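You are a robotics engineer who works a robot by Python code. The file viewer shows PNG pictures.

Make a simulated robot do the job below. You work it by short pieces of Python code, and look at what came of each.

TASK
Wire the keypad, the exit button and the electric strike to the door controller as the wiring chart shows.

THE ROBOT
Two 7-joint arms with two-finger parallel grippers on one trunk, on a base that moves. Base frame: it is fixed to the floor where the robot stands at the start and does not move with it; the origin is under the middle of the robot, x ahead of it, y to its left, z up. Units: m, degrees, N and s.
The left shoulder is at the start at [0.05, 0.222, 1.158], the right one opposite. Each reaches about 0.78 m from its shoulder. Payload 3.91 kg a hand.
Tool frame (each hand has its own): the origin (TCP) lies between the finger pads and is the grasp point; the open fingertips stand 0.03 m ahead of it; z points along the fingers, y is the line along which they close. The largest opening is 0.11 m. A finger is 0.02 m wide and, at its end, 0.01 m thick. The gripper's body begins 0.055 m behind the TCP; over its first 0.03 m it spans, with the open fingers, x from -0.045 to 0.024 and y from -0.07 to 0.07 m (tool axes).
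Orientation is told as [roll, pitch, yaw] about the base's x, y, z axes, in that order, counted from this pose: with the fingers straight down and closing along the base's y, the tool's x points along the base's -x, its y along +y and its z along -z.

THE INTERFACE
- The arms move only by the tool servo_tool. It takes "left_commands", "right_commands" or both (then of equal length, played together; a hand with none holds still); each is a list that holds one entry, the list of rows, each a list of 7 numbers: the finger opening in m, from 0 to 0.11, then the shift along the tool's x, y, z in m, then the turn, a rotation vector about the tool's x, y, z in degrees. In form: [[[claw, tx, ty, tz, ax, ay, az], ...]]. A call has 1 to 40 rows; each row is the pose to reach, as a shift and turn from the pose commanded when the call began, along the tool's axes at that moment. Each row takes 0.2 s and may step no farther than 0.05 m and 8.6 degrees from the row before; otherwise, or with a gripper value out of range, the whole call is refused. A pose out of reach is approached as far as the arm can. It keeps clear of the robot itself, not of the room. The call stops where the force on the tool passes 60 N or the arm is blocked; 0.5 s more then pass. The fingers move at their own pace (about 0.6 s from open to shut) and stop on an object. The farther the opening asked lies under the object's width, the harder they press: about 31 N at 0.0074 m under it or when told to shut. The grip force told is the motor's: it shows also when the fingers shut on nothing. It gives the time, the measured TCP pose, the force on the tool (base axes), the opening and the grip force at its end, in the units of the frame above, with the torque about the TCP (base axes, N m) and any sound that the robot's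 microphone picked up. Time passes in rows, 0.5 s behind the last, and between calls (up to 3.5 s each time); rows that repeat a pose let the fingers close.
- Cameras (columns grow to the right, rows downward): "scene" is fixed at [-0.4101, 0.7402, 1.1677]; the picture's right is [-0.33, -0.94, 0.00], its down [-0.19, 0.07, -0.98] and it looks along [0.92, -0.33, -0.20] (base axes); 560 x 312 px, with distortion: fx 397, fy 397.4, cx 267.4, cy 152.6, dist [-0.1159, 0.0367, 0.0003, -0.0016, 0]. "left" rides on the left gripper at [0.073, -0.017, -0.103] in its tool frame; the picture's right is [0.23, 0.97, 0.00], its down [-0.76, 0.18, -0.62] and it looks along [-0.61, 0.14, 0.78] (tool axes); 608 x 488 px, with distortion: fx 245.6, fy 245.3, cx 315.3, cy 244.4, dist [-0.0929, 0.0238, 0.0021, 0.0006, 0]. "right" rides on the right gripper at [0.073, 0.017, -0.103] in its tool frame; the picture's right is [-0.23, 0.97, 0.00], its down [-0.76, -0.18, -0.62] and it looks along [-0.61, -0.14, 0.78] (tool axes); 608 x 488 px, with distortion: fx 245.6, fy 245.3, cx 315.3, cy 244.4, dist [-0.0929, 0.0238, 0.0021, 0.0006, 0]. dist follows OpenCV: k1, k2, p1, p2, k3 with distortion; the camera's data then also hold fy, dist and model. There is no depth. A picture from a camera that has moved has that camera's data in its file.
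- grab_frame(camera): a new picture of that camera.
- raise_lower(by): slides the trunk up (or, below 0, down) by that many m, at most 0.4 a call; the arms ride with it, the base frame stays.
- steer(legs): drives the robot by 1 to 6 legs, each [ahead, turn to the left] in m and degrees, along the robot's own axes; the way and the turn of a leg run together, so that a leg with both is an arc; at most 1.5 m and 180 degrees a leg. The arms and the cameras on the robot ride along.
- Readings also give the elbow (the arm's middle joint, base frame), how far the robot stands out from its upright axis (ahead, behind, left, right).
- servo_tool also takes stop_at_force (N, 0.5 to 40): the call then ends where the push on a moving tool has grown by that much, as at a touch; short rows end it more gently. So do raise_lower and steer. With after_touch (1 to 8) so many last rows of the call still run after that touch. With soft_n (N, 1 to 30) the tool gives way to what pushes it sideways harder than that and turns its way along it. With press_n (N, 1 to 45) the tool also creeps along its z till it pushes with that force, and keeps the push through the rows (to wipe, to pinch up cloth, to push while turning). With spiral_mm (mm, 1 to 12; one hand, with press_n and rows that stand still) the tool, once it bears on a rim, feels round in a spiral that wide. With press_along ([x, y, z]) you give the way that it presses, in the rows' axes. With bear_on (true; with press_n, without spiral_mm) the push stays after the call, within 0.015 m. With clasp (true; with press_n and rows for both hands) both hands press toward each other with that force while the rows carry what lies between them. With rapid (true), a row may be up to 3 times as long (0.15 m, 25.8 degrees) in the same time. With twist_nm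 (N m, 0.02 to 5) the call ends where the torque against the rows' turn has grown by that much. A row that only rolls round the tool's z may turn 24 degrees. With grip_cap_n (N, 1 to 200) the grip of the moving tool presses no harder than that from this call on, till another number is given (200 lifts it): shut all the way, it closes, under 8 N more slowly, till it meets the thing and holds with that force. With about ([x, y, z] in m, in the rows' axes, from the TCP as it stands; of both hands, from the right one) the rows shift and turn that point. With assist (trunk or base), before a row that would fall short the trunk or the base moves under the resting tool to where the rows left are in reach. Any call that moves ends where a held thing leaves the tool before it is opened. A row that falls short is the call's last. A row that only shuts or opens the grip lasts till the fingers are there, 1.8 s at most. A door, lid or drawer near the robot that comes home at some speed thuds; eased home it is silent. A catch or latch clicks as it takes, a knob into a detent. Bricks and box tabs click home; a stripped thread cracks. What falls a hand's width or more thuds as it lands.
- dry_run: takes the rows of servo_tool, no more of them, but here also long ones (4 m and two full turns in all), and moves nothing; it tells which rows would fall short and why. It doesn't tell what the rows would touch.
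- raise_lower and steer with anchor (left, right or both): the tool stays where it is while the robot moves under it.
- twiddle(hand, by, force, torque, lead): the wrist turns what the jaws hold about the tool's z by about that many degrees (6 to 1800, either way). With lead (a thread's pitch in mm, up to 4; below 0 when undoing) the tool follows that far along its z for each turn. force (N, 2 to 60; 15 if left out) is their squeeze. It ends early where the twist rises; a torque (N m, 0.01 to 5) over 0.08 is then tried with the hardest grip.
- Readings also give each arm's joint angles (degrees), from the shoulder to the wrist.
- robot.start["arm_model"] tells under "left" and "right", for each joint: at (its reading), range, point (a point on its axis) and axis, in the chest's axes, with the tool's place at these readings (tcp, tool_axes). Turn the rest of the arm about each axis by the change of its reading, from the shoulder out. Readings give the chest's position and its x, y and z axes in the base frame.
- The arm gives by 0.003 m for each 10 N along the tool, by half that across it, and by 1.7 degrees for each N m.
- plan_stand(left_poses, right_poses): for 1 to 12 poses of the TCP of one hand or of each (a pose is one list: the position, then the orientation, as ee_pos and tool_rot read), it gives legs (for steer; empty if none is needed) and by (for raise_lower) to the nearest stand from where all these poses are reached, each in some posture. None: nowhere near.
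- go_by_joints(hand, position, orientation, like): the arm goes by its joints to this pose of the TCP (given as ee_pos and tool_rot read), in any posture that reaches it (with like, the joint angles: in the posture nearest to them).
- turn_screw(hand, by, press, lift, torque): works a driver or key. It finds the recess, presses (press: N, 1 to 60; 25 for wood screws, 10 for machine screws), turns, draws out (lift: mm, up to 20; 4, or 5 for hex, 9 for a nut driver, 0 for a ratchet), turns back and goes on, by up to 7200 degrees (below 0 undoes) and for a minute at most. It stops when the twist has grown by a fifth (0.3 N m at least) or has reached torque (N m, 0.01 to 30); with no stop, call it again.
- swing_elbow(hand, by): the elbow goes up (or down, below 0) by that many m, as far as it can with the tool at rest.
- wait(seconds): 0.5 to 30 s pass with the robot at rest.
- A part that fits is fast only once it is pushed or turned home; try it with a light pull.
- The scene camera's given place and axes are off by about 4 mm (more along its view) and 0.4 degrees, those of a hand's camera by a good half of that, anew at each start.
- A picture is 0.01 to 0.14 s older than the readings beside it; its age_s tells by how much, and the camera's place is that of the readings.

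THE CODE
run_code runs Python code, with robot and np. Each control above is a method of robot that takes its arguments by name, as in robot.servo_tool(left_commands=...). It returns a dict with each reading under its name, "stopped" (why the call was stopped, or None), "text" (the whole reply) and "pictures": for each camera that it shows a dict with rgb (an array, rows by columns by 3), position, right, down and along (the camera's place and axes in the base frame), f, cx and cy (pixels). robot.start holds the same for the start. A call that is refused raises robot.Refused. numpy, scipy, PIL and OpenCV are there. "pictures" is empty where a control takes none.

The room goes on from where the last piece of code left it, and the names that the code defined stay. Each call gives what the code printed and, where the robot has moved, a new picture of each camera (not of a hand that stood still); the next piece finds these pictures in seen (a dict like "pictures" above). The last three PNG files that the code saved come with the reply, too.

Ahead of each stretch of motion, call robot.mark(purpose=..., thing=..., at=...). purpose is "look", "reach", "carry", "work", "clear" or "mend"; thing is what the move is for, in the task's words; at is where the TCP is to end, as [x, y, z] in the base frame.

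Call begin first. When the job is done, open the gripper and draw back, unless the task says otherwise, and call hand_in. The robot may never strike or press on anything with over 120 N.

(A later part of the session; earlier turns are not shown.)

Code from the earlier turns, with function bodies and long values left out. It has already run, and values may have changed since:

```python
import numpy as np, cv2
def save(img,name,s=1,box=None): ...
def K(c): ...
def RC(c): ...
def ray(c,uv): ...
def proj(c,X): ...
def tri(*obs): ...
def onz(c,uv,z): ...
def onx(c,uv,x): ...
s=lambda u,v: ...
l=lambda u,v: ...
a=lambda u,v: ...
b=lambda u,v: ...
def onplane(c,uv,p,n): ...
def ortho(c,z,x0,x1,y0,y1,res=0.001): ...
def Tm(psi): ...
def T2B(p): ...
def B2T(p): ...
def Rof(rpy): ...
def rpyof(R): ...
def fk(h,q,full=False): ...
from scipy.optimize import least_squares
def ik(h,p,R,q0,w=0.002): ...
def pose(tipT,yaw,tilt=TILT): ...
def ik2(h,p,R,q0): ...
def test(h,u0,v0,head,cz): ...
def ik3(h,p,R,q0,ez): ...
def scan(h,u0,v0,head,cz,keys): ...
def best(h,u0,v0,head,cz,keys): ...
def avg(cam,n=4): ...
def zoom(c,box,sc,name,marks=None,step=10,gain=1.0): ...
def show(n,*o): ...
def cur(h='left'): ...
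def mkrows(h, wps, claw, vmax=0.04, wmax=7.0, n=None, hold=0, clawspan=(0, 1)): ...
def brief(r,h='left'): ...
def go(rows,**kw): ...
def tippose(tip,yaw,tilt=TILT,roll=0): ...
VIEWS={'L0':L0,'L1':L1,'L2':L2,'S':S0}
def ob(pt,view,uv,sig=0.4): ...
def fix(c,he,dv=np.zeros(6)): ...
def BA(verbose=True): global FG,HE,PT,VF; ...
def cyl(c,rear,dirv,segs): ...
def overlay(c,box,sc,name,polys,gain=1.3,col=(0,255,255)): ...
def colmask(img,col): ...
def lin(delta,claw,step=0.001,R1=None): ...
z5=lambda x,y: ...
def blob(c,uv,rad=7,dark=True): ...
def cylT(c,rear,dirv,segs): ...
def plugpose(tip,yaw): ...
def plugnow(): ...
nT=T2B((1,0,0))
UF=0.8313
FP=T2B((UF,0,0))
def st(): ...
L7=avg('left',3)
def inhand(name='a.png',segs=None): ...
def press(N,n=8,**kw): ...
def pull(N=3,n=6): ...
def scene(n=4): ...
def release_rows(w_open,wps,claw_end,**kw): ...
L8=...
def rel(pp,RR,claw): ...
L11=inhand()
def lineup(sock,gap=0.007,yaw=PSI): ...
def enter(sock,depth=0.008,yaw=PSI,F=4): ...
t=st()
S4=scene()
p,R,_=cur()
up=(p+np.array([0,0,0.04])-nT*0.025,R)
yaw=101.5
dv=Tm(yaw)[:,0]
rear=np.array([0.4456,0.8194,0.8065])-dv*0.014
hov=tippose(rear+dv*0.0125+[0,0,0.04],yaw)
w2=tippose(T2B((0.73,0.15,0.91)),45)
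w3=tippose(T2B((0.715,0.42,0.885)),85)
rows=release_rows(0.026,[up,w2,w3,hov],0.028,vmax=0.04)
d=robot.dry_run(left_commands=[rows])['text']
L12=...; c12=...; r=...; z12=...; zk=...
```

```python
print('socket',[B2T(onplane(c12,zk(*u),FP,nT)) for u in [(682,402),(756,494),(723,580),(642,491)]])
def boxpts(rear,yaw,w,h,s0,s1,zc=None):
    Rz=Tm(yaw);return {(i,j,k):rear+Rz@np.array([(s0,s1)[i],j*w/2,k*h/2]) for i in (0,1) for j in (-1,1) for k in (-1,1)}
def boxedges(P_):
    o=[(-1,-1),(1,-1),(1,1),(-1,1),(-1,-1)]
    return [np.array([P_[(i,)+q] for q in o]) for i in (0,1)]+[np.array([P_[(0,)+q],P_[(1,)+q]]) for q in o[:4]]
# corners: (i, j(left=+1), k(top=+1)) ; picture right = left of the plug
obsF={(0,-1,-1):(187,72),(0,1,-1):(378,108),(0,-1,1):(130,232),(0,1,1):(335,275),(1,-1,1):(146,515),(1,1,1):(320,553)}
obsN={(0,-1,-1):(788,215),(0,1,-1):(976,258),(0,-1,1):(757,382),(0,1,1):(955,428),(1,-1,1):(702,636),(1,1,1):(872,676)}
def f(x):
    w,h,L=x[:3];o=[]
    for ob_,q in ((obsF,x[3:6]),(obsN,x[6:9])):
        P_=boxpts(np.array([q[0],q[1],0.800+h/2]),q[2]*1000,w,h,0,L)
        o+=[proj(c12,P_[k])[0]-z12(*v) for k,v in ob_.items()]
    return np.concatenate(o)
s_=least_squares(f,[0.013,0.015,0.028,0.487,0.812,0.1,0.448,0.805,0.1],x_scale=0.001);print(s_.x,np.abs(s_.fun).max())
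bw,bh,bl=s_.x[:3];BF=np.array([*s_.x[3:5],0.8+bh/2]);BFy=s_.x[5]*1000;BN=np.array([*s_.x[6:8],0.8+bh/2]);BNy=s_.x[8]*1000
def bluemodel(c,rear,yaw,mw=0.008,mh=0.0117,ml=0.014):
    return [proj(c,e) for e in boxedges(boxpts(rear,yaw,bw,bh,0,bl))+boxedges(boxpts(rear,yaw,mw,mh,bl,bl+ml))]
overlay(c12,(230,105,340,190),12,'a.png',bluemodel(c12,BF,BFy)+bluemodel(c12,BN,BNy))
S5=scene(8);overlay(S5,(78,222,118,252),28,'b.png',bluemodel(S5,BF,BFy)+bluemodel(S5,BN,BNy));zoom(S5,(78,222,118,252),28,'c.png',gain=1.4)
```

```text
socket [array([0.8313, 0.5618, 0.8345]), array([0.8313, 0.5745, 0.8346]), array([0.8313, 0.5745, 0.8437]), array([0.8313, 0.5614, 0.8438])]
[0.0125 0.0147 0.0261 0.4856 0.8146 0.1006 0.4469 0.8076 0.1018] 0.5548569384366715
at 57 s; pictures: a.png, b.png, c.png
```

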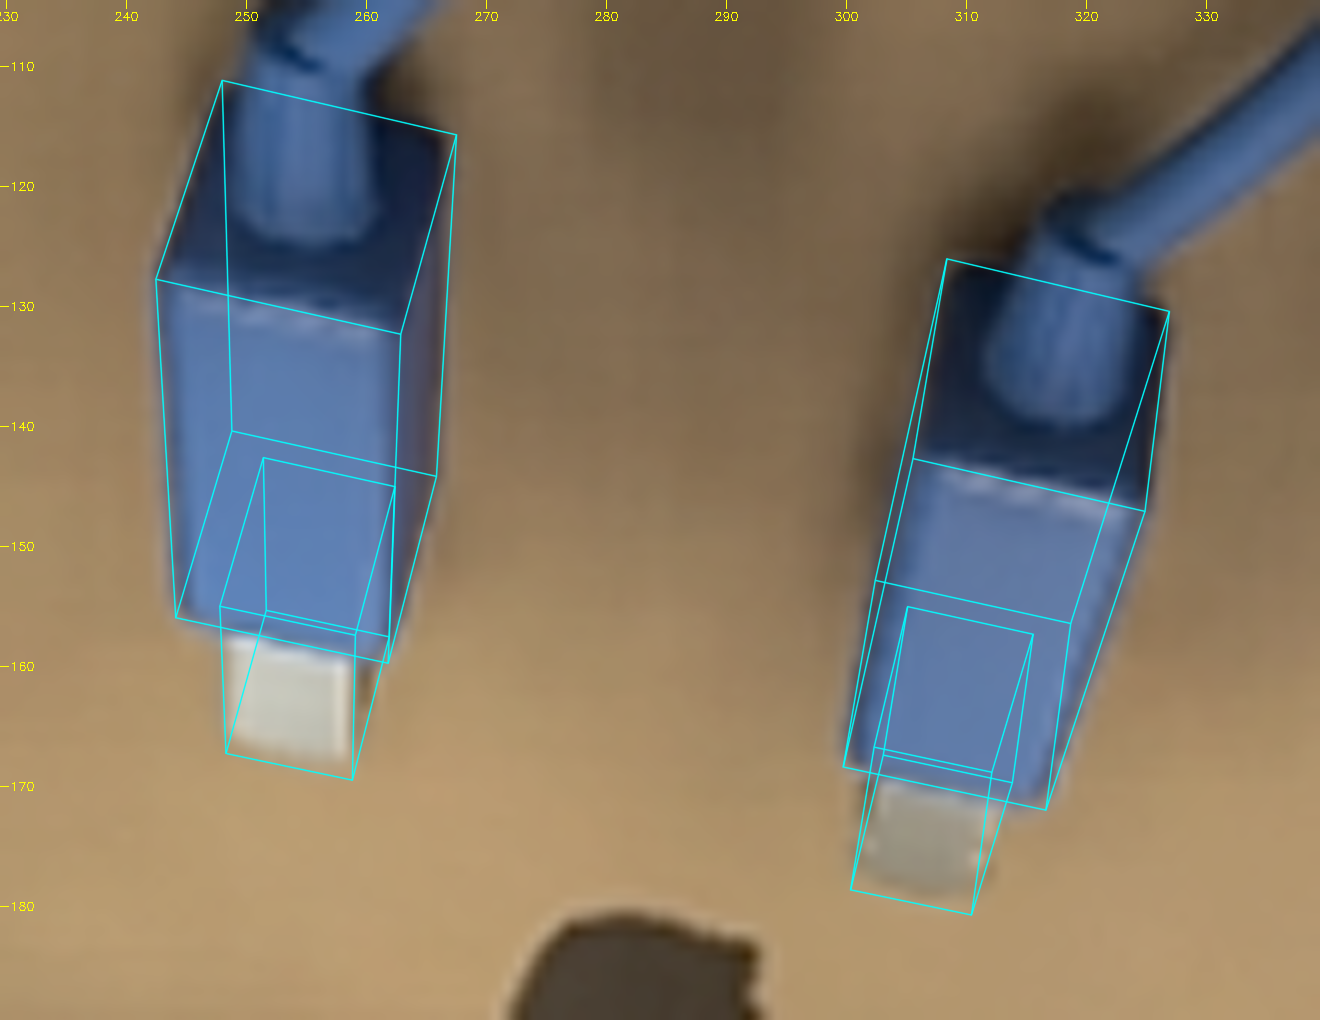

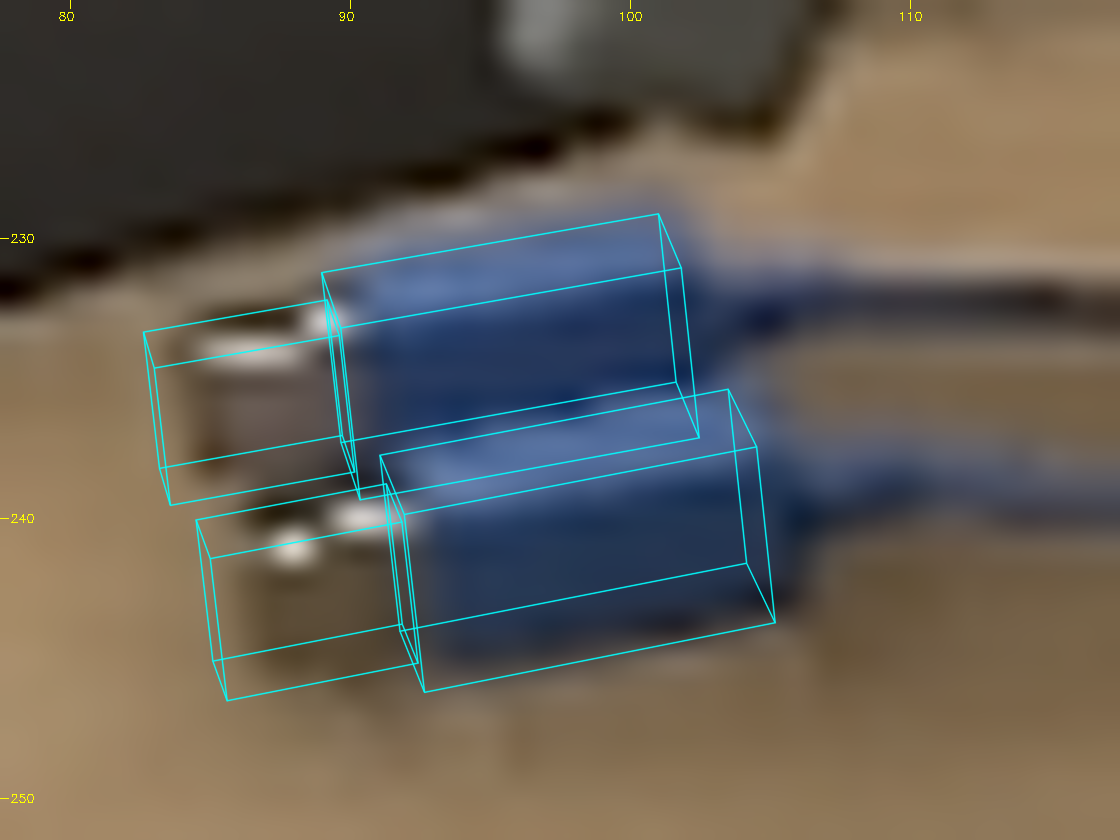

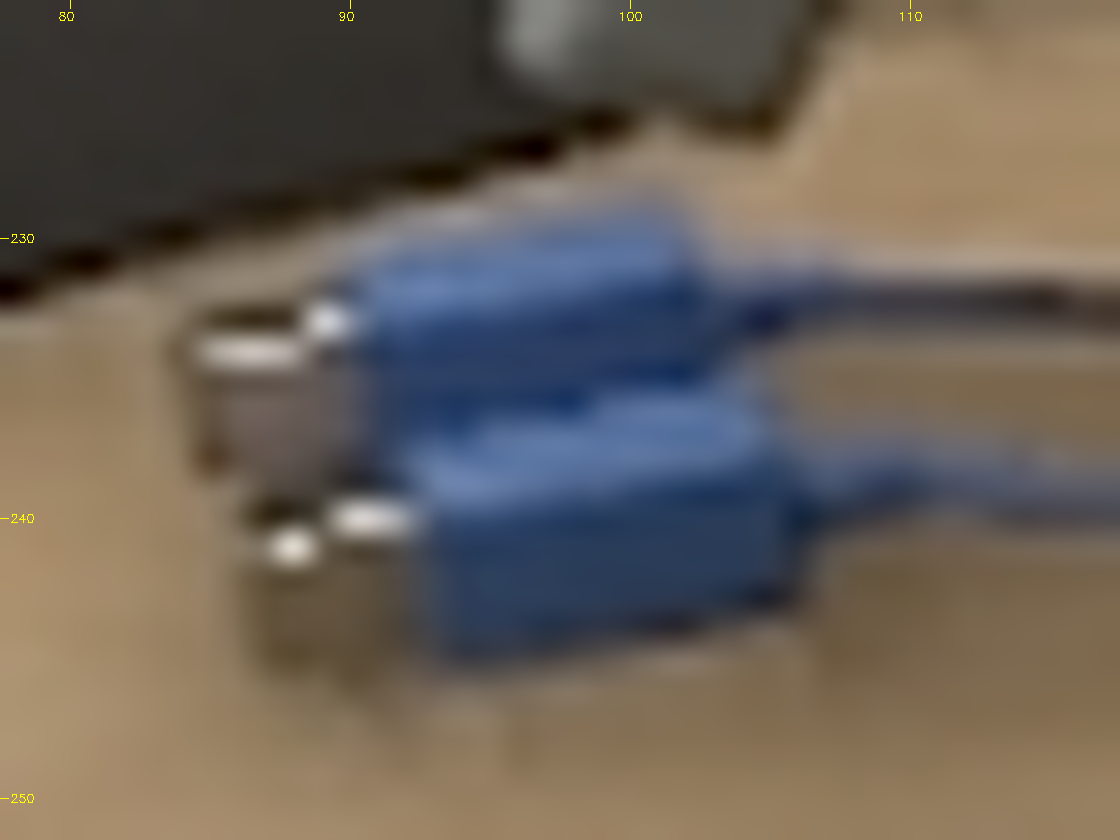

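```python
VIEWS['L12']=L12;VIEWS['L7']=L7;VIEWS['L11']=L11;VIEWS['L8']=L8
ob('kp','L12',np.mean([zk(*u) for u in [(682,402),(756,494),(723,580),(642,491)]],0),.3)
ob('kpc','L12',zk(992,425),.8)
ob('req','L7',(400.2913, 241.2604),.25);ob('reader','L7',(481.1328, 257.7517),.25);ob('strike','L11',(261.5227,205.2387),.25)
ob('exit','L8',blob(L8,(119,195),10)[0],.25);ob('req','L11',blob(L11,(548,264),7)[0],.25)
ob('bN','L12',proj(c12,BN+Tm(BNy)[:,0]*bl/2)[0],.6);ob('bF','L12',proj(c12,BF+Tm(BFy)[:,0]*bl/2)[0],.6)
HE0=HE.copy();BA()
c12b=VF['L12'];print(c12b['position']-c12['position'])
print(onz(c12b,proj(c12,BN)[0],BN[2]),BN,onz(c12b,proj(c12,BF)[0],BF[2]),BF)
```

```text
fres 1 -1 0.11 [-0.2977  1.2026]
HE [-2.0129  1.0974  0.9258] [-0.1006 -0.0265 -0.0929] sd [0.6351 0.2793 1.0872] FG [ 0.0099 -0.0098  0.0294  0.0008] cost 16.783552751472996
exit [0.5811 0.734  0.8403] T [0.8309 0.4313 0.8403] sd [0.5 0.9 1.1]
kp [0.5256 0.8569 0.8404] T [0.8307 0.5661 0.8404] sd [0.6 1.3 1.2]
kpc [0.5104 0.8936 0.8027] T [0.8319 0.6059 0.8027] sd [1.  2.9 2.1]
reader [0.6492 0.5834 0.8404] T [0.8313 0.266  0.8404] sd [0.6 0.9 1.2]
req [0.68   0.5148 0.8405] T [0.8313 0.1908 0.8405] sd [0.7 0.8 1.2]
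rNr [0.3977 0.6743 0.8048] T [0.6391 0.452  0.8048] sd [0.4 1.4 1.6]
rFr [0.4375 0.6727 0.8043] T [0.6748 0.4342 0.8043] sd [0.8 2.6 3.1]
rNm [0.398  0.6868 0.8068] T [0.6446 0.4633 0.8068] sd [0.5 1.  1.5]
bF [0.4838 0.8262 0.8089] T [0.78   0.5552 0.8089] sd [0.6 1.3 1.4]
bN [0.445  0.8195 0.8083] T [0.7418 0.5651 0.8083] sd [0.6 1.1 1.4]
gN [0.4822 0.3061 0.8067] T [0.5653 0.0815 0.8067] sd [1.5 1.  2.1]
strike [0.7942 0.2598 0.841 ] T [ 0.831  -0.0886  0.841 ] sd [1.5 0.6 1.3]
[ 0.0006 -0.0001  0.0004]
[0.4474 0.8077 0.8074] [0.4469 0.8076 0.8074] [0.4862 0.8148 0.8074] [0.4856 0.8146 0.8074]
at 57 s; pictures: none, as the robot has not moved
```

```python
BN=np.array([0.4471,0.8074,0.8075]);yaw=101.8;dv=Tm(yaw)[:,0];side=Tm(yaw)[:,1]
WO=0.023
def cornerpose(rear,along,s,z,w,yaw):
    # near (+y) finger's lowest inner corner at: along the plug, s to its left, height z
    dv=Tm(yaw)[:,0];side=Tm(yaw)[:,1]
    t=rear+dv*(along+0.00866)+side*(s-w/2-0.0003);t[2]=z+0.005
    return tippose(t,yaw)
def cornernow(rear,yaw):
    p,R,w=cur();c=p+R@[0.01,w/2+0.0003,0.03];d=Tm(yaw).T@(c-rear);print('corner along %.1f s %.1f z %.4f'%(d[0]*1000,d[1]*1000,c[2]));return d[0],d[1],c[2]
g1=cornerpose(BN,0.007,0.00225,0.820,WO,yaw);g2=cornerpose(BN,0.007,0.00225,0.8115,WO,yaw)
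robot.mark(purpose='reach',thing='blue lead, first plug (fingertip on its top edge)',at=g2[0].tolist())
r=go(mkrows('left',[g1],(0.027,WO),vmax=0.015,clawspan=(0,0.3)));cornernow(BN,yaw)
r=go(lin(g2[0]-cur()[0],WO,0.001,g2[1]),stop_at_force=2);cornernow(BN,yaw)
L13=avg('left',3);c13=fix(L13,HE);overlay(c13,(260,140,370,240),10,'a.png',bluemodel(c13,BN,yaw,ml=0.0125));
```

```text
t 58.1 stopped None pos [0.4581, 0.8105, 0.8509] rot [-0.1, -30.0, 102.1] F [-0.2, -0.1, -0.5] M [0.0, 0.0, -0.02] w 0.0229 gf 0.1 q [60.1, 90.4, -88.3, 100.0, -123.2, 76.8, -56.4] elbow [0.2253, 0.7524, 1.1514] chest [0.1516, 0.2299, 1.1605]
  >> ["left joints allow a turn about the tool's z of: [110.0, -220.0]"]
corner along 7.1 s 0.3 z 0.8199
t 60.0 stopped stopped in row 7 (left hand): the force on the tool changed by as much as was asked; the commanded pose now lies on the row's line, as far along as the tool got pos [0.457, 0.8089, 0.8471] rot [-0.2, -30.0, 102.0] F [0.3, -0.2, 1.1] M [-0.01, 0.0, 0.02] w 0.0229 gf 0.0 q [59.6, 90.0, -88.6, 99.7, -123.5, 76.2, -55.8] elbow [0.2264, 0.752, 1.1491] chest [0.1516, 0.2299, 1.1605]
  >> ["left joints allow a turn about the tool's z of: [110.0, -220.0]", "stopped in row 7 (left hand): the force on the tool changed by as much as was asked; the commanded pose now lies on the row's line, as far along as the tool got"]
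corner along 5.8 s 1.7 z 0.8161
at 60 s; pictures: scene, left, a.png
```

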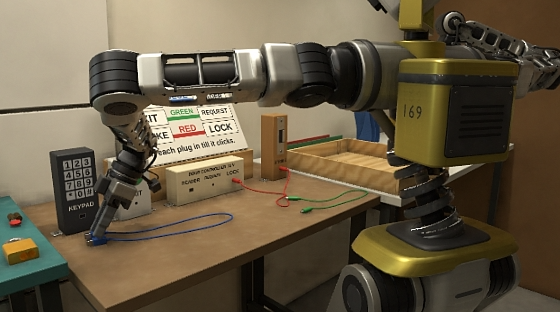

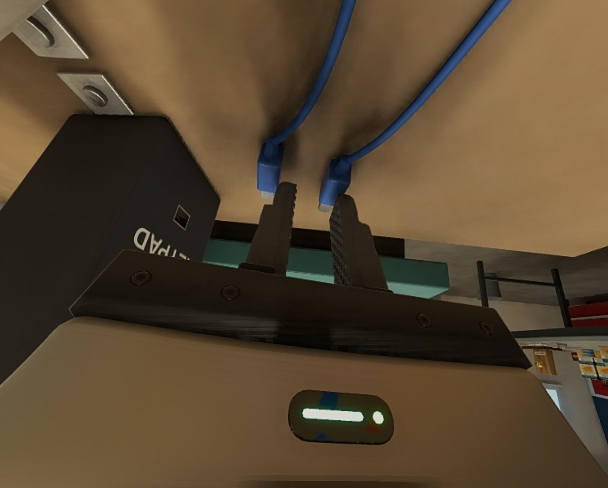

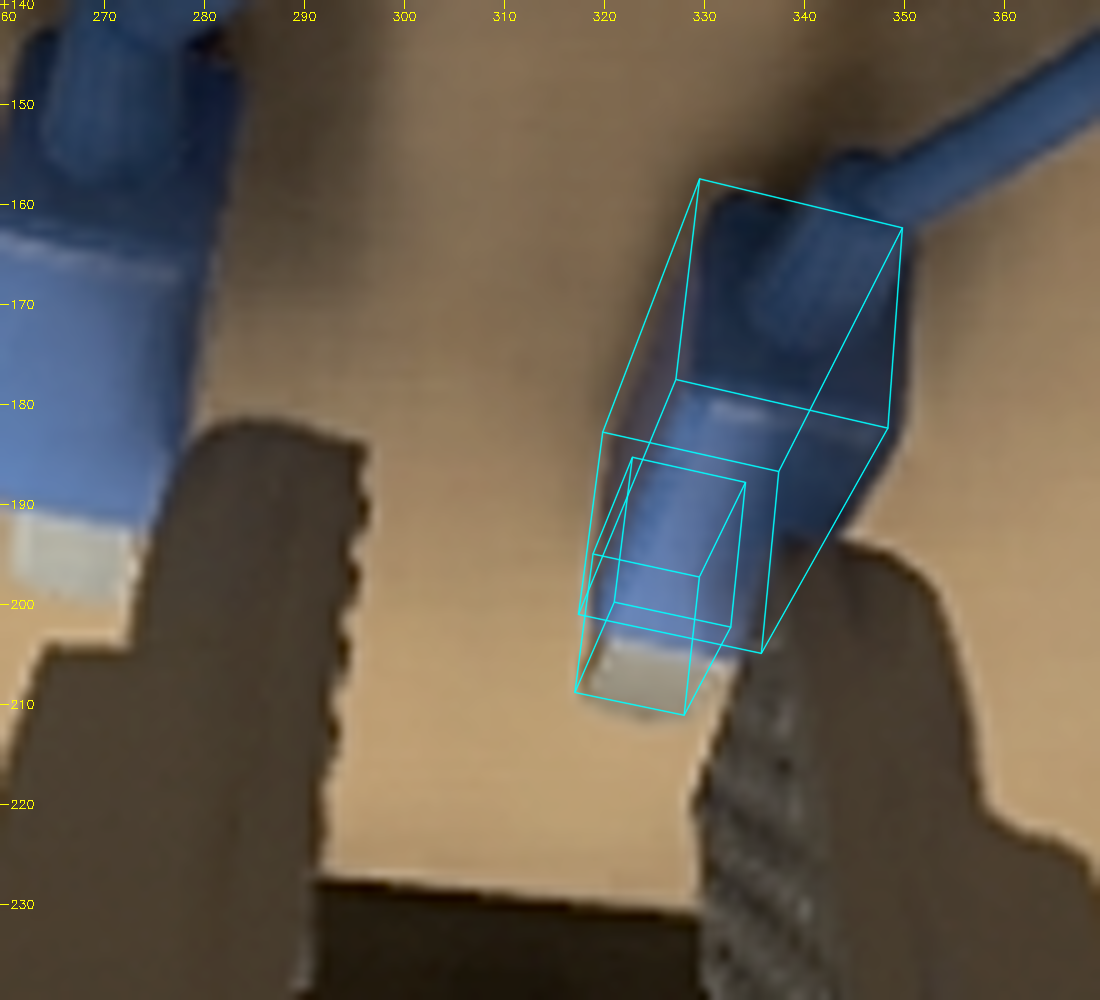

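```python
def tiprows(side,ov=0.0035,H=0.0157,w=WO,end=0.003):
    p,R,_=cur();rows=[]
    for ph in np.radians([5,12,19,26,33,40,47,54,61,68,75,82]):
        s_=-ov*np.cos(ph)+H*np.sin(ph)+ov+end*max(0,(ph-0.9)/0.53);z_=H*np.cos(ph)+ov*np.sin(ph)-H
        rows.append(rel(p+side*s_+[0,0,z_],R,w))
    return rows,[float(x) for x in R.T@[0,0,-1.]]
rows,dn=tiprows(side)
robot.mark(purpose='work',thing='blue lead, tip the first plug onto its wide face',at=(cur()[0]+side*0.021-[0,0,0.012]).tolist())
r=go(rows,press_n=2.5,press_along=dn);cornernow(BN,yaw)
L14=avg('left',3);c14=fix(L14,HE);z14=zoom(c14,(260,140,370,240),10,'a.png',gain=1.4);
```

```text
t 62.7 stopped None pos [0.435, 0.8067, 0.8362] rot [-0.2, -30.0, 102.0] F [-0.6, -1.3, -0.5] M [0.0, 0.05, 0.02] w 0.0229 gf 0.1 q [57.3, 92.2, -90.3, 103.0, -125.1, 73.5, -52.7] elbow [0.2144, 0.7519, 1.1557] chest [0.1516, 0.2299, 1.1605]
  >> ["left joints allow a turn about the tool's z of: [120.0, -220.0]"]
corner along 8.1 s 23.7 z 0.8052
at 63 s; pictures: scene, left, a.png
```

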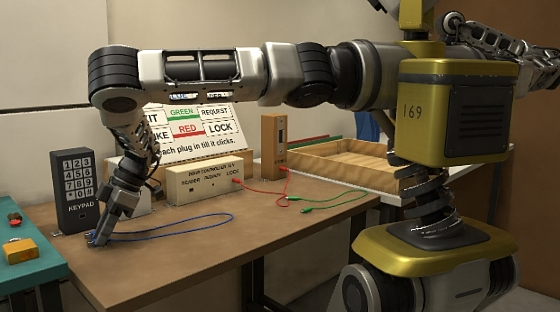

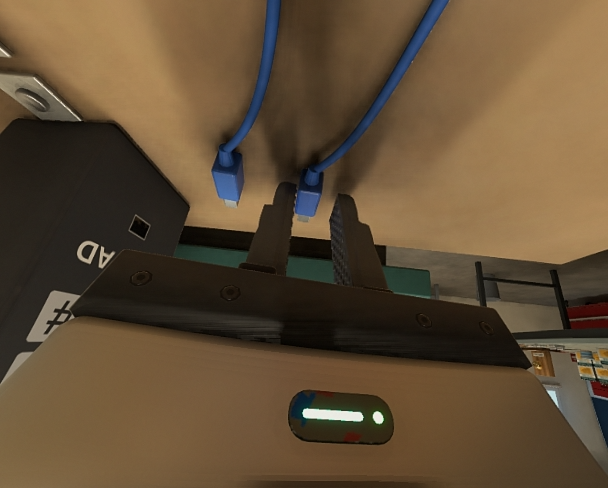

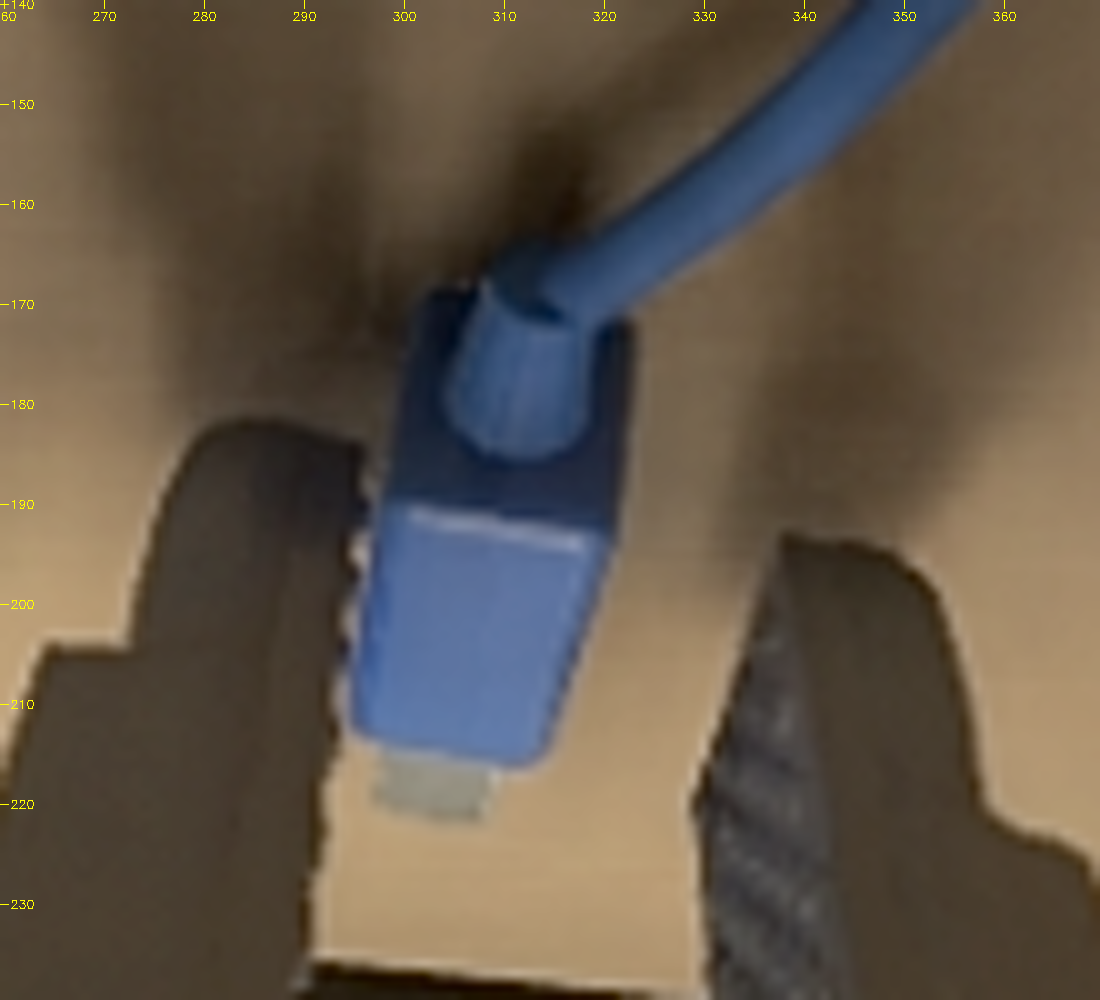

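```python
def fitbox(c,zf,obs,x0,free=False,w=0.0125,h=0.0152,L=0.026):
    def f(x):
        ww,hh=(x[3],x[4]) if free else (w,h)
        P_=boxpts(np.array([x[0],x[1],0.8004+hh/2]),x[2]*1000,ww,hh,0,L)
        return np.concatenate([proj(c,P_[k])[0]-zf(*v) for k,v in obs.items()])
    s_=least_squares(f,[x0[0],x0[1],x0[2]/1000]+([w,h] if free else []),x_scale=0.001);print(s_.x,np.abs(s_.fun).max())
    hh=s_.x[4] if free else h
    return np.array([s_.x[0],s_.x[1],0.8004+hh/2]),s_.x[2]*1000
o={(0,-1,-1):(422,282),(0,1,-1):(640,322),(0,-1,1):(378,496),(0,1,1):(618,532),(1,-1,1):(345,738),(1,1,1):(548,773)}
BN2,y2=fitbox(c14,z14,o,(0.44,0.806,101),free=True);print(Tm(yaw).T@(BN2-BN))
S6=scene(6);zoom(S6,(70,210,150,260),14,'b.png',gain=1.4)
save(np.hstack([ortho(c13,0.803,0.38,0.54,0.66,0.88,0.0003),ortho(c14,0.803,0.38,0.54,0.66,0.88,0.0003)]),'o1.png')
```

```text
[0.4411 0.8045 0.1054 0.0126 0.0146] 0.8459867619216368
[-0.0016  0.0064  0.0002]
at 63 s; pictures: b.png, o1.png
```

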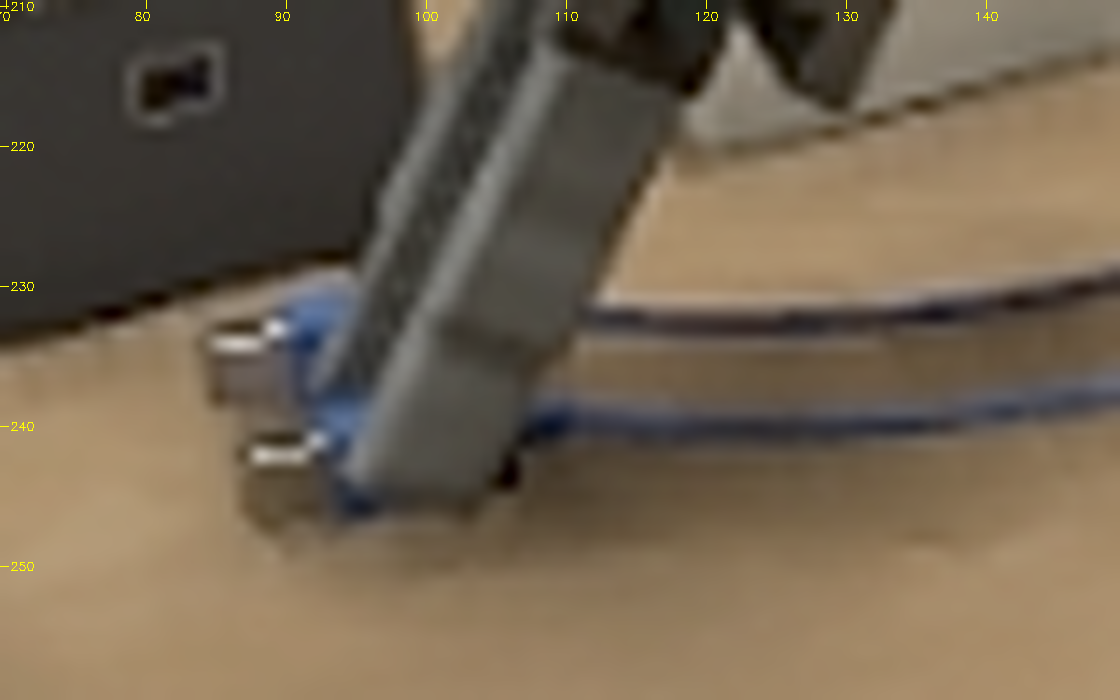

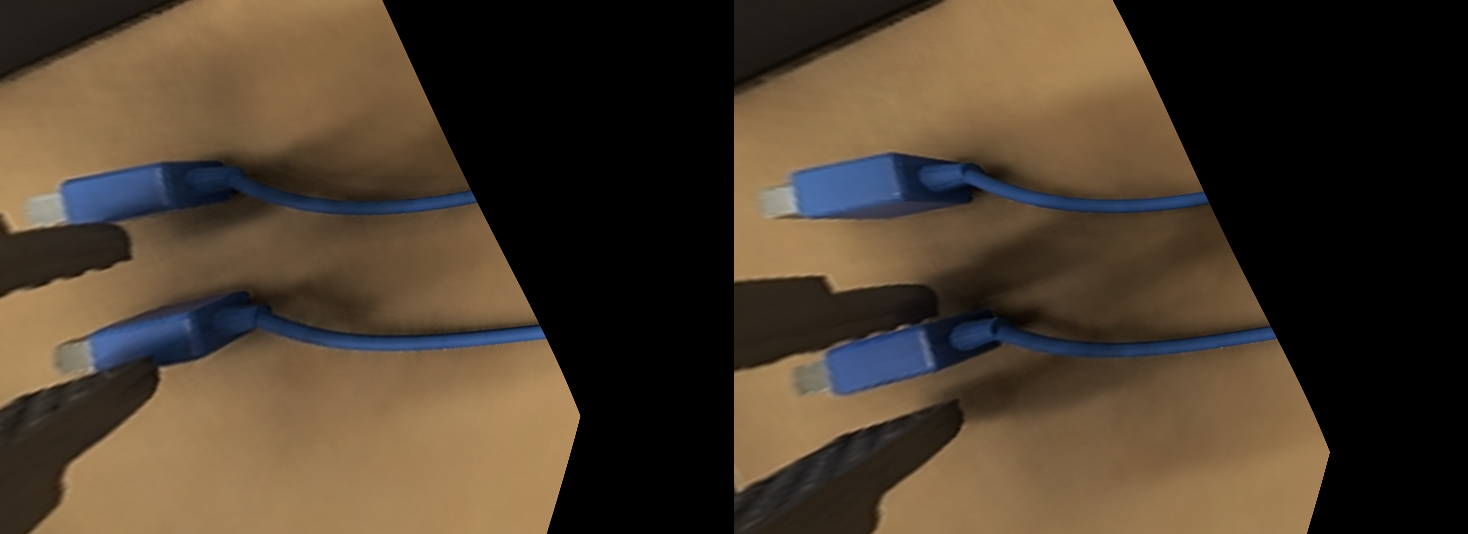

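```python
BN=BN2.copy();yaw=104.5;dv=Tm(yaw)[:,0];side=Tm(yaw)[:,1];WO=0.028
p,R,_=cur()
g1=cornerpose(BN,0.009,0.002,0.8195,WO,yaw);g2=cornerpose(BN,0.009,0.002,0.812,WO,yaw)
robot.mark(purpose='mend',thing='blue lead, first plug (fingertip on its top edge again)',at=g2[0].tolist())
r=go(mkrows('left',[(p+[0,0,0.0145],R),g1],(0.023,WO),vmax=0.008,clawspan=(0,0.2)));cornernow(BN,yaw)
r=go(lin(g2[0]-cur()[0],WO,0.001,g2[1]),stop_at_force=2);cornernow(BN,yaw)
L15=avg('left',3);c15=fix(L15,HE);overlay(c15,(280,140,380,240),9,'a.png',bluemodel(c15,BN,yaw,ml=0.0125));
```

```text
t 64.3 stopped None pos [0.4512, 0.8087, 0.8498] rot [-0.2, -29.9, 104.6] F [-0.5, -1.0, -0.5] M [-0.02, 0.01, 0.03] w 0.0281 gf 0.0 q [58.9, 90.2, -87.4, 99.9, -122.6, 77.6, -54.1] elbow [0.2233, 0.749, 1.1501] chest [0.1516, 0.2299, 1.1605]
  >> ["left joints allow a turn about the tool's z of: [110.0, -220.0]"]
corner along 7.8 s 3.5 z 0.8188
t 65.9 stopped stopped in row 6 (left hand): the force on the tool changed by as much as was asked; the commanded pose now lies on the row's line, as far along as the tool got pos [0.4535, 0.8116, 0.8468] rot [-0.2, -29.9, 104.5] F [-0.4, -0.4, 0.2] M [0.02, -0.02, -0.03] w 0.0281 gf 0.0 q [58.6, 89.9, -87.6, 99.4, -122.7, 77.2, -54.0] elbow [0.2249, 0.7504, 1.1513] chest [0.1516, 0.2299, 1.1605]
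  >> ["left joints allow a turn about the tool's z of: [110.0, -220.0]", "stopped in row 6 (left hand): the force on the tool changed by as much as was asked; the commanded pose now lies on the row's line, as far along as the tool got"]
corner along 10.1 s 0.5 z 0.8158
at 66 s; pictures: scene, left, a.png
```

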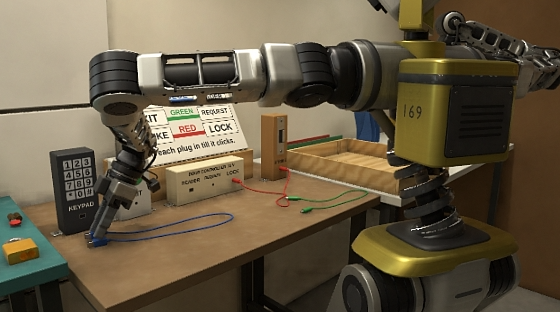

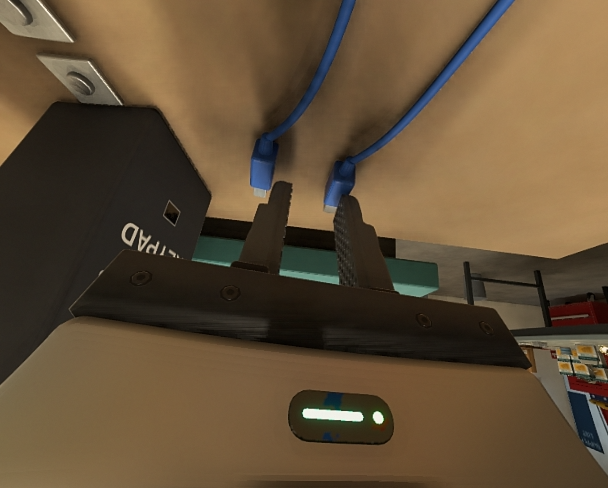

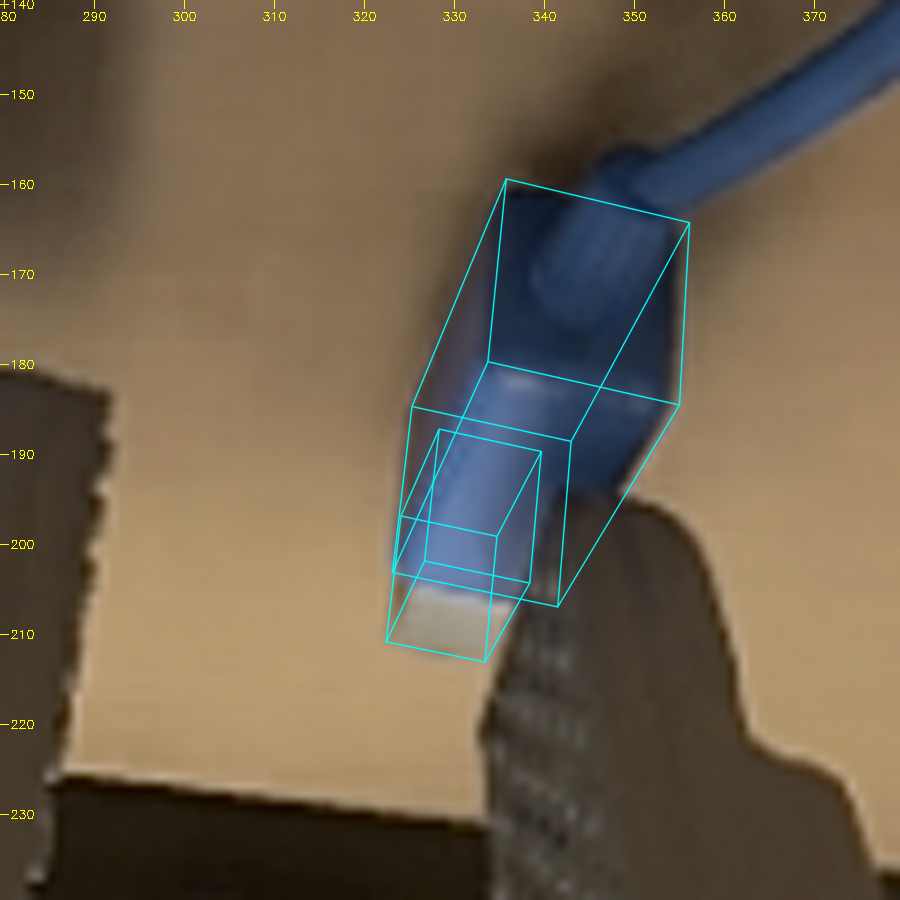

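```python
p,R,_=cur()
rows=[rel(p+side*s_+[0,0,z_],R,WO) for s_,z_ in [(0,-0.001),(0.0005,-0.001),(0.002,-0.0006),(0.004,-0.0004),(0.0065,-0.0006),(0.009,-0.001)]]
robot.mark(purpose='work',thing='blue lead, tip the first plug onto its wide face',at=(cur()[0]+side*0.021-[0,0,0.012]).tolist())
r=go(rows);cornernow(BN,yaw)
L16=avg('left',3);c16=fix(L16,HE);z16=overlay(c16,(280,140,380,240),9,'a.png',bluemodel(c16,BN,yaw,ml=0.0125));
```

```text
t 67.2 stopped None pos [0.4449, 0.8083, 0.8476] rot [0.1, -30.0, 104.7] F [-1.2, 0.7, 4.6] M [0.03, 0.07, -0.01] w 0.0282 gf 0.1 q [58.1, 91.1, -87.8, 101.2, -123.0, 77.0, -53.1] elbow [0.2213, 0.7481, 1.1541] chest [0.1513, 0.2295, 1.1606]
  >> ["left joints allow a turn about the tool's z of: [110.0, -220.0]"]
corner along 9.0 s 9.9 z 0.8166
at 67 s; pictures: scene, left, a.png
```

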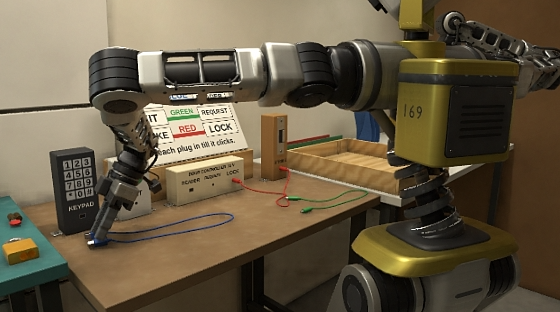

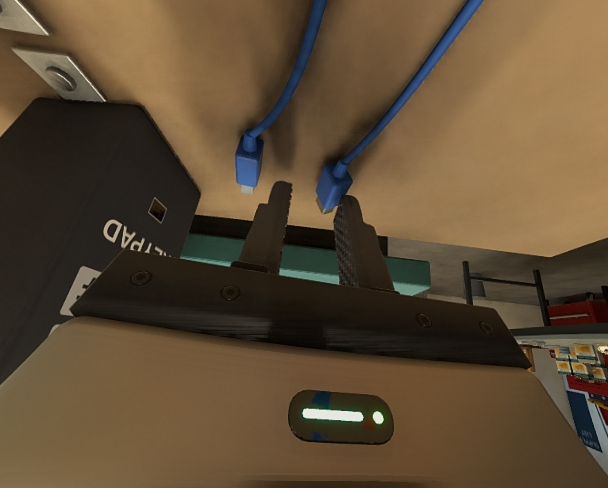

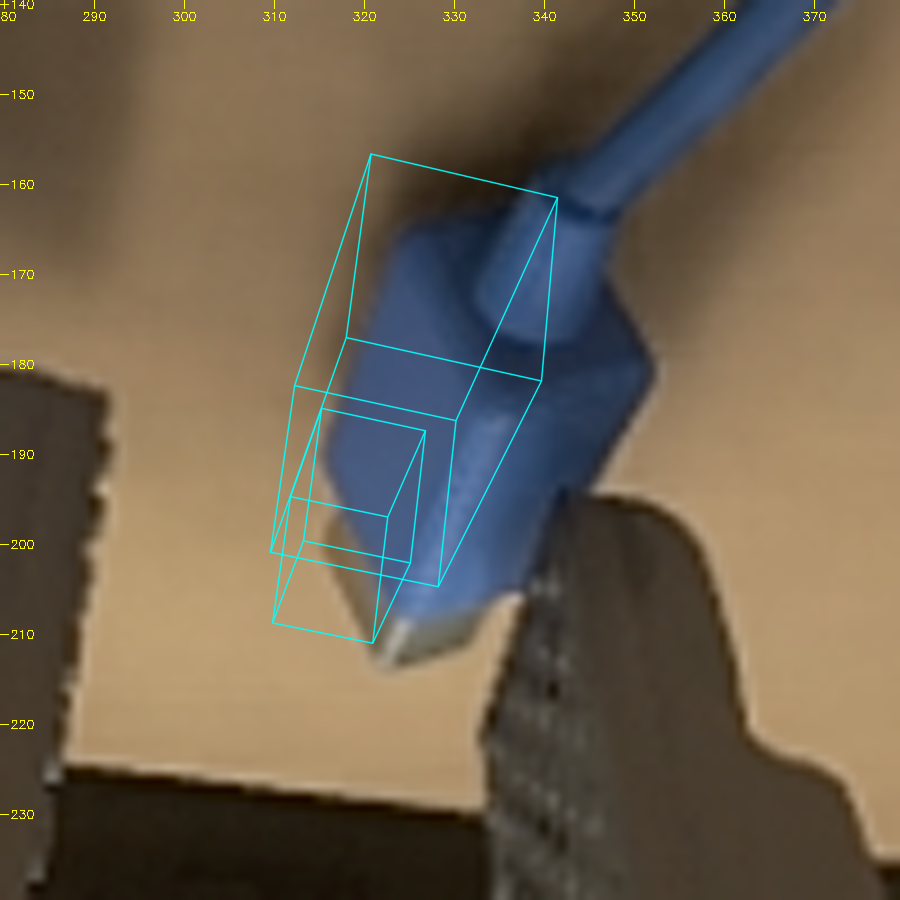

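```python
p,R,_=cur();a0=np.radians(12.7)
rows=[rel(p+side*0.0163*(np.sin(al)-np.sin(a0))+[0,0,0.0155*(np.cos(al)-np.cos(a0))],R,WO) for al in np.radians([19,27,35,43,51,58,64])]
r=go(rows);cornernow(BN,yaw)
L16=avg('left',3);c16=fix(L16,HE);z16=overlay(c16,(270,140,370,240),9,'a.png',bluemodel(c16,BN,yaw,ml=0.0125));
```

```text
t 69.1 stopped None pos [0.4326, 0.8043, 0.8377] rot [-0.1, -29.9, 104.6] F [0.0, 0.0, -0.1] M [-0.02, 0.01, 0.03] w 0.0281 gf 0.1 q [56.6, 92.0, -89.0, 102.8, -124.0, 75.0, -51.0] elbow [0.2122, 0.7486, 1.156] chest [0.1516, 0.2299, 1.1605]
  >> ["left joints allow a turn about the tool's z of: [120.0, -220.0]"]
corner along 8.2 s 22.6 z 0.8067
at 69 s; pictures: scene, left, a.png
```

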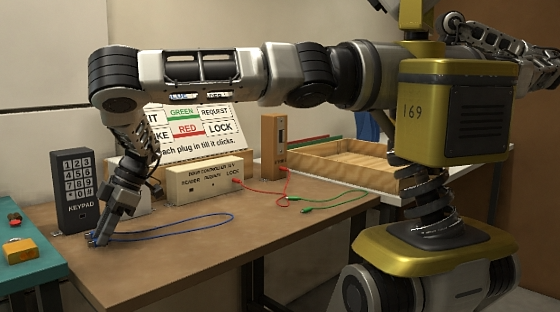

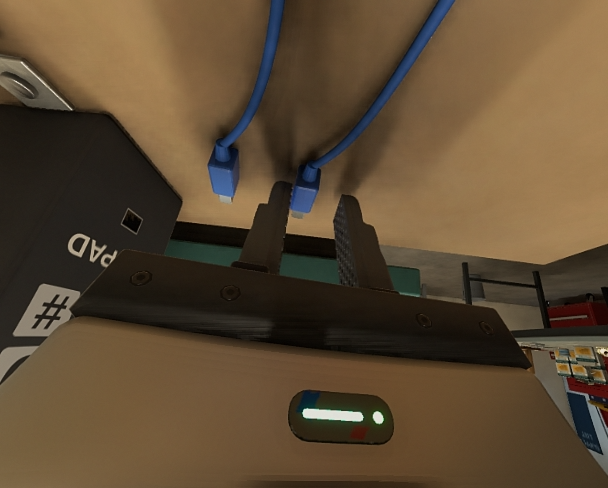

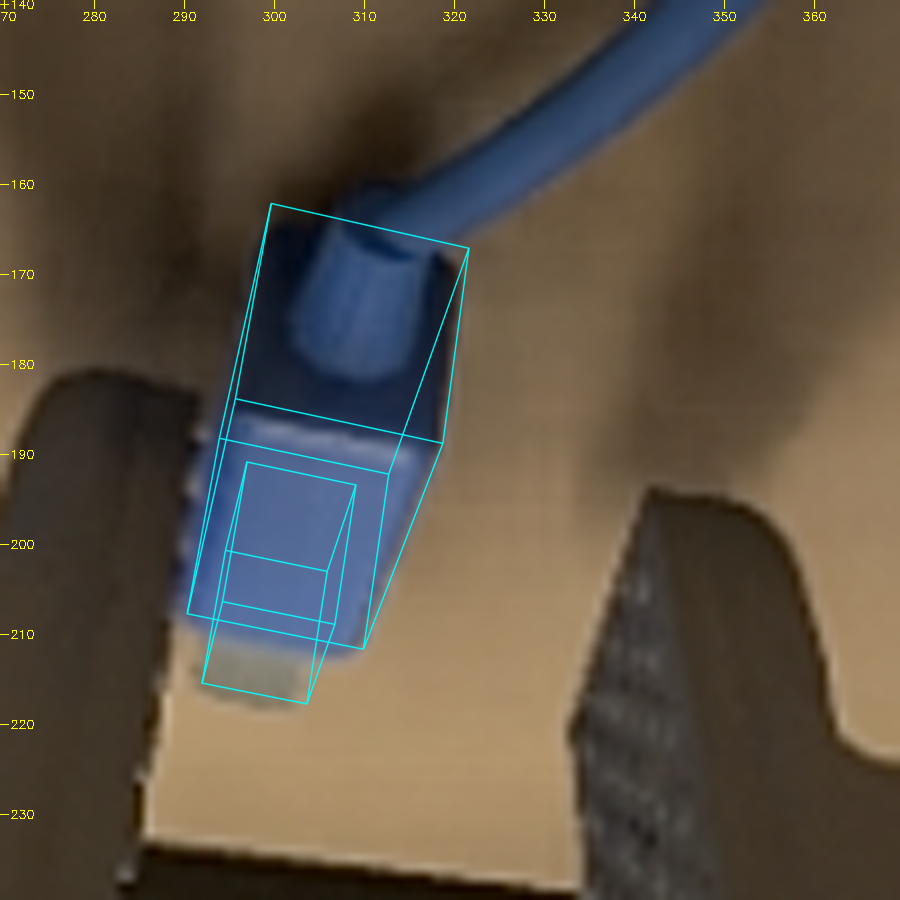

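```python
o={(0,-1,-1):(258,215),(0,1,-1):(465,255),(0,-1,1):(222,408),(0,1,1):(445,448),(1,-1,1):(180,625),(1,1,1):(362,660)}
BN3,y3=fitbox(c16,z16,o,(0.44,0.806,104));print(Tm(yaw).T@(BN3-BN))
BN=(BN+BN3)/2;WO=0.017
p,R,_=cur()
g1=cornerpose(BN,0.008,0.0025,0.8195,WO,yaw);g2=cornerpose(BN,0.008,0.0025,0.812,WO,yaw)
robot.mark(purpose='mend',thing='blue lead, first plug (fingertip on its top edge, fingers narrow)',at=g2[0].tolist())
r=go(mkrows('left',[(p+[0,0,0.013]-side*0.001,R),g1],(0.028,WO),vmax=0.008,clawspan=(0.55,0.8)));al,s_,z_=cornernow(BN,yaw)
corr=0.5*(0.0022-s_)
r=go(lin(side*corr+[0,0,0.812-z_],WO,0.001),stop_at_force=2);cornernow(BN,yaw)
L15=avg('left',3);c15=fix(L15,HE);overlay(c15,(270,140,370,240),9,'a.png',bluemodel(c15,BN,yaw,ml=0.0125));
```

```text
[0.4413 0.8052 0.1051] 1.1640139483622534
[ 0.0006 -0.0003  0.0003]
t 70.7 stopped None pos [0.4472, 0.8108, 0.8512] rot [0.5, -30.2, 104.3] F [0.1, 0.3, -0.4] M [0.03, -0.01, -0.02] w 0.017 gf 0.0 q [57.9, 90.7, -86.6, 100.6, -122.6, 78.0, -54.1] elbow [0.221, 0.751, 1.1516] chest [0.1516, 0.2299, 1.1605]
  >> ["left joints allow a turn about the tool's z of: [110.0, -220.0]"]
corner along 10.7 s 1.7 z 0.8203
t 72.4 stopped stopped in row 6 (left hand): the force on the tool changed by as much as was asked; the commanded pose now lies on the row's line, as far along as the tool got pos [0.4477, 0.8087, 0.8468] rot [0.5, -30.2, 104.3] F [0.7, -0.6, 0.2] M [0.01, -0.02, 0.0] w 0.0169 gf 0.1 q [57.5, 90.3, -86.8, 100.4, -122.8, 77.5, -53.6] elbow [0.2218, 0.7525, 1.1514] chest [0.1516, 0.2299, 1.1605]
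  >> ["left joints allow a turn about the tool's z of: [110.0, -220.0]", "stopped in row 6 (left hand): the force on the tool changed by as much as was asked; the commanded pose now lies on the row's line, as far along as the tool got"]
corner along 8.6 s 1.7 z 0.8159
at 72 s; pictures: scene, left, a.png
```

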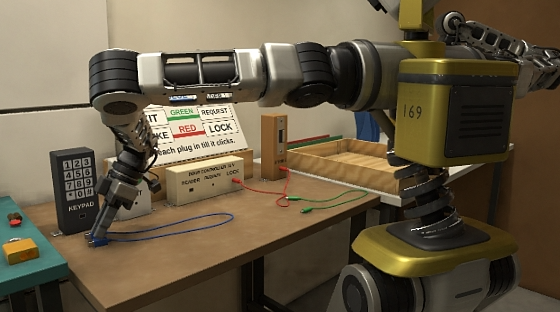

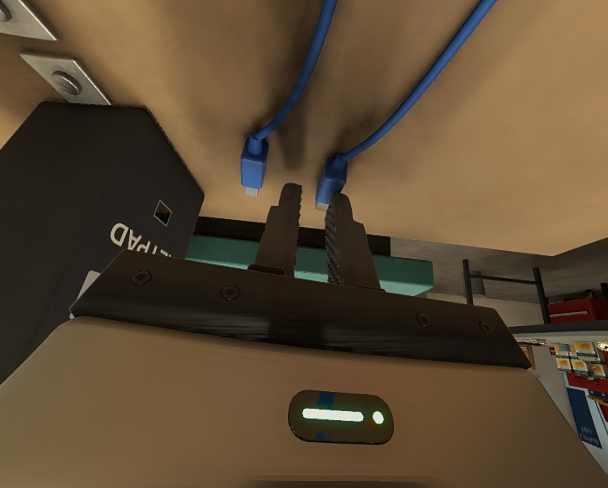

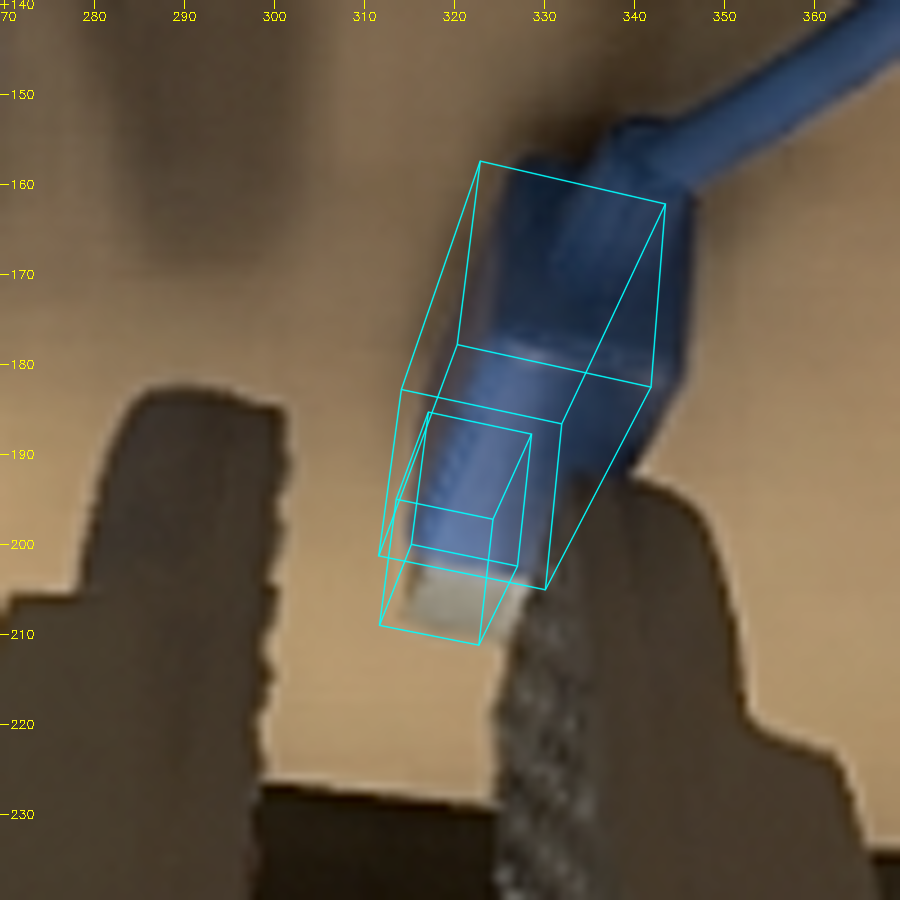

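```python
p,R,_=cur();pstart=p.copy()
rows=[rel(p+side*s_+[0,0,z_],R,WO) for s_,z_ in [(0,-0.001),(0.0015,-0.0008),(0.004,-0.0005),(0.0065,-0.0007),(0.009,-0.0014),(0.011,-0.0024),(0.0127,-0.0035)]]
robot.mark(purpose='work',thing='blue lead, roll the first plug over between the pads',at=(cur()[0]+side*0.019-[0,0,0.014]).tolist())
r=go(rows);cornernow(BN,yaw)
L16=avg('left',3);c16=fix(L16,HE);z16=zoom(c16,(270,140,370,240),9,'a.png',gain=1.4);
```

```text
t 74.2 stopped None pos [0.4357, 0.8064, 0.8422] rot [0.6, -30.2, 104.2] F [0.8, 0.0, -0.4] M [0.01, 0.02, 0.03] w 0.0173 gf 0.1 q [56.4, 91.8, -87.6, 102.5, -123.4, 76.4, -52.1] elbow [0.2175, 0.752, 1.1551] chest [0.1518, 0.2301, 1.1604]
  >> ["left joints allow a turn about the tool's z of: [120.0, -220.0]"]
corner along 9.3 s 14.2 z 0.8113
at 74 s; pictures: scene, left, a.png
```

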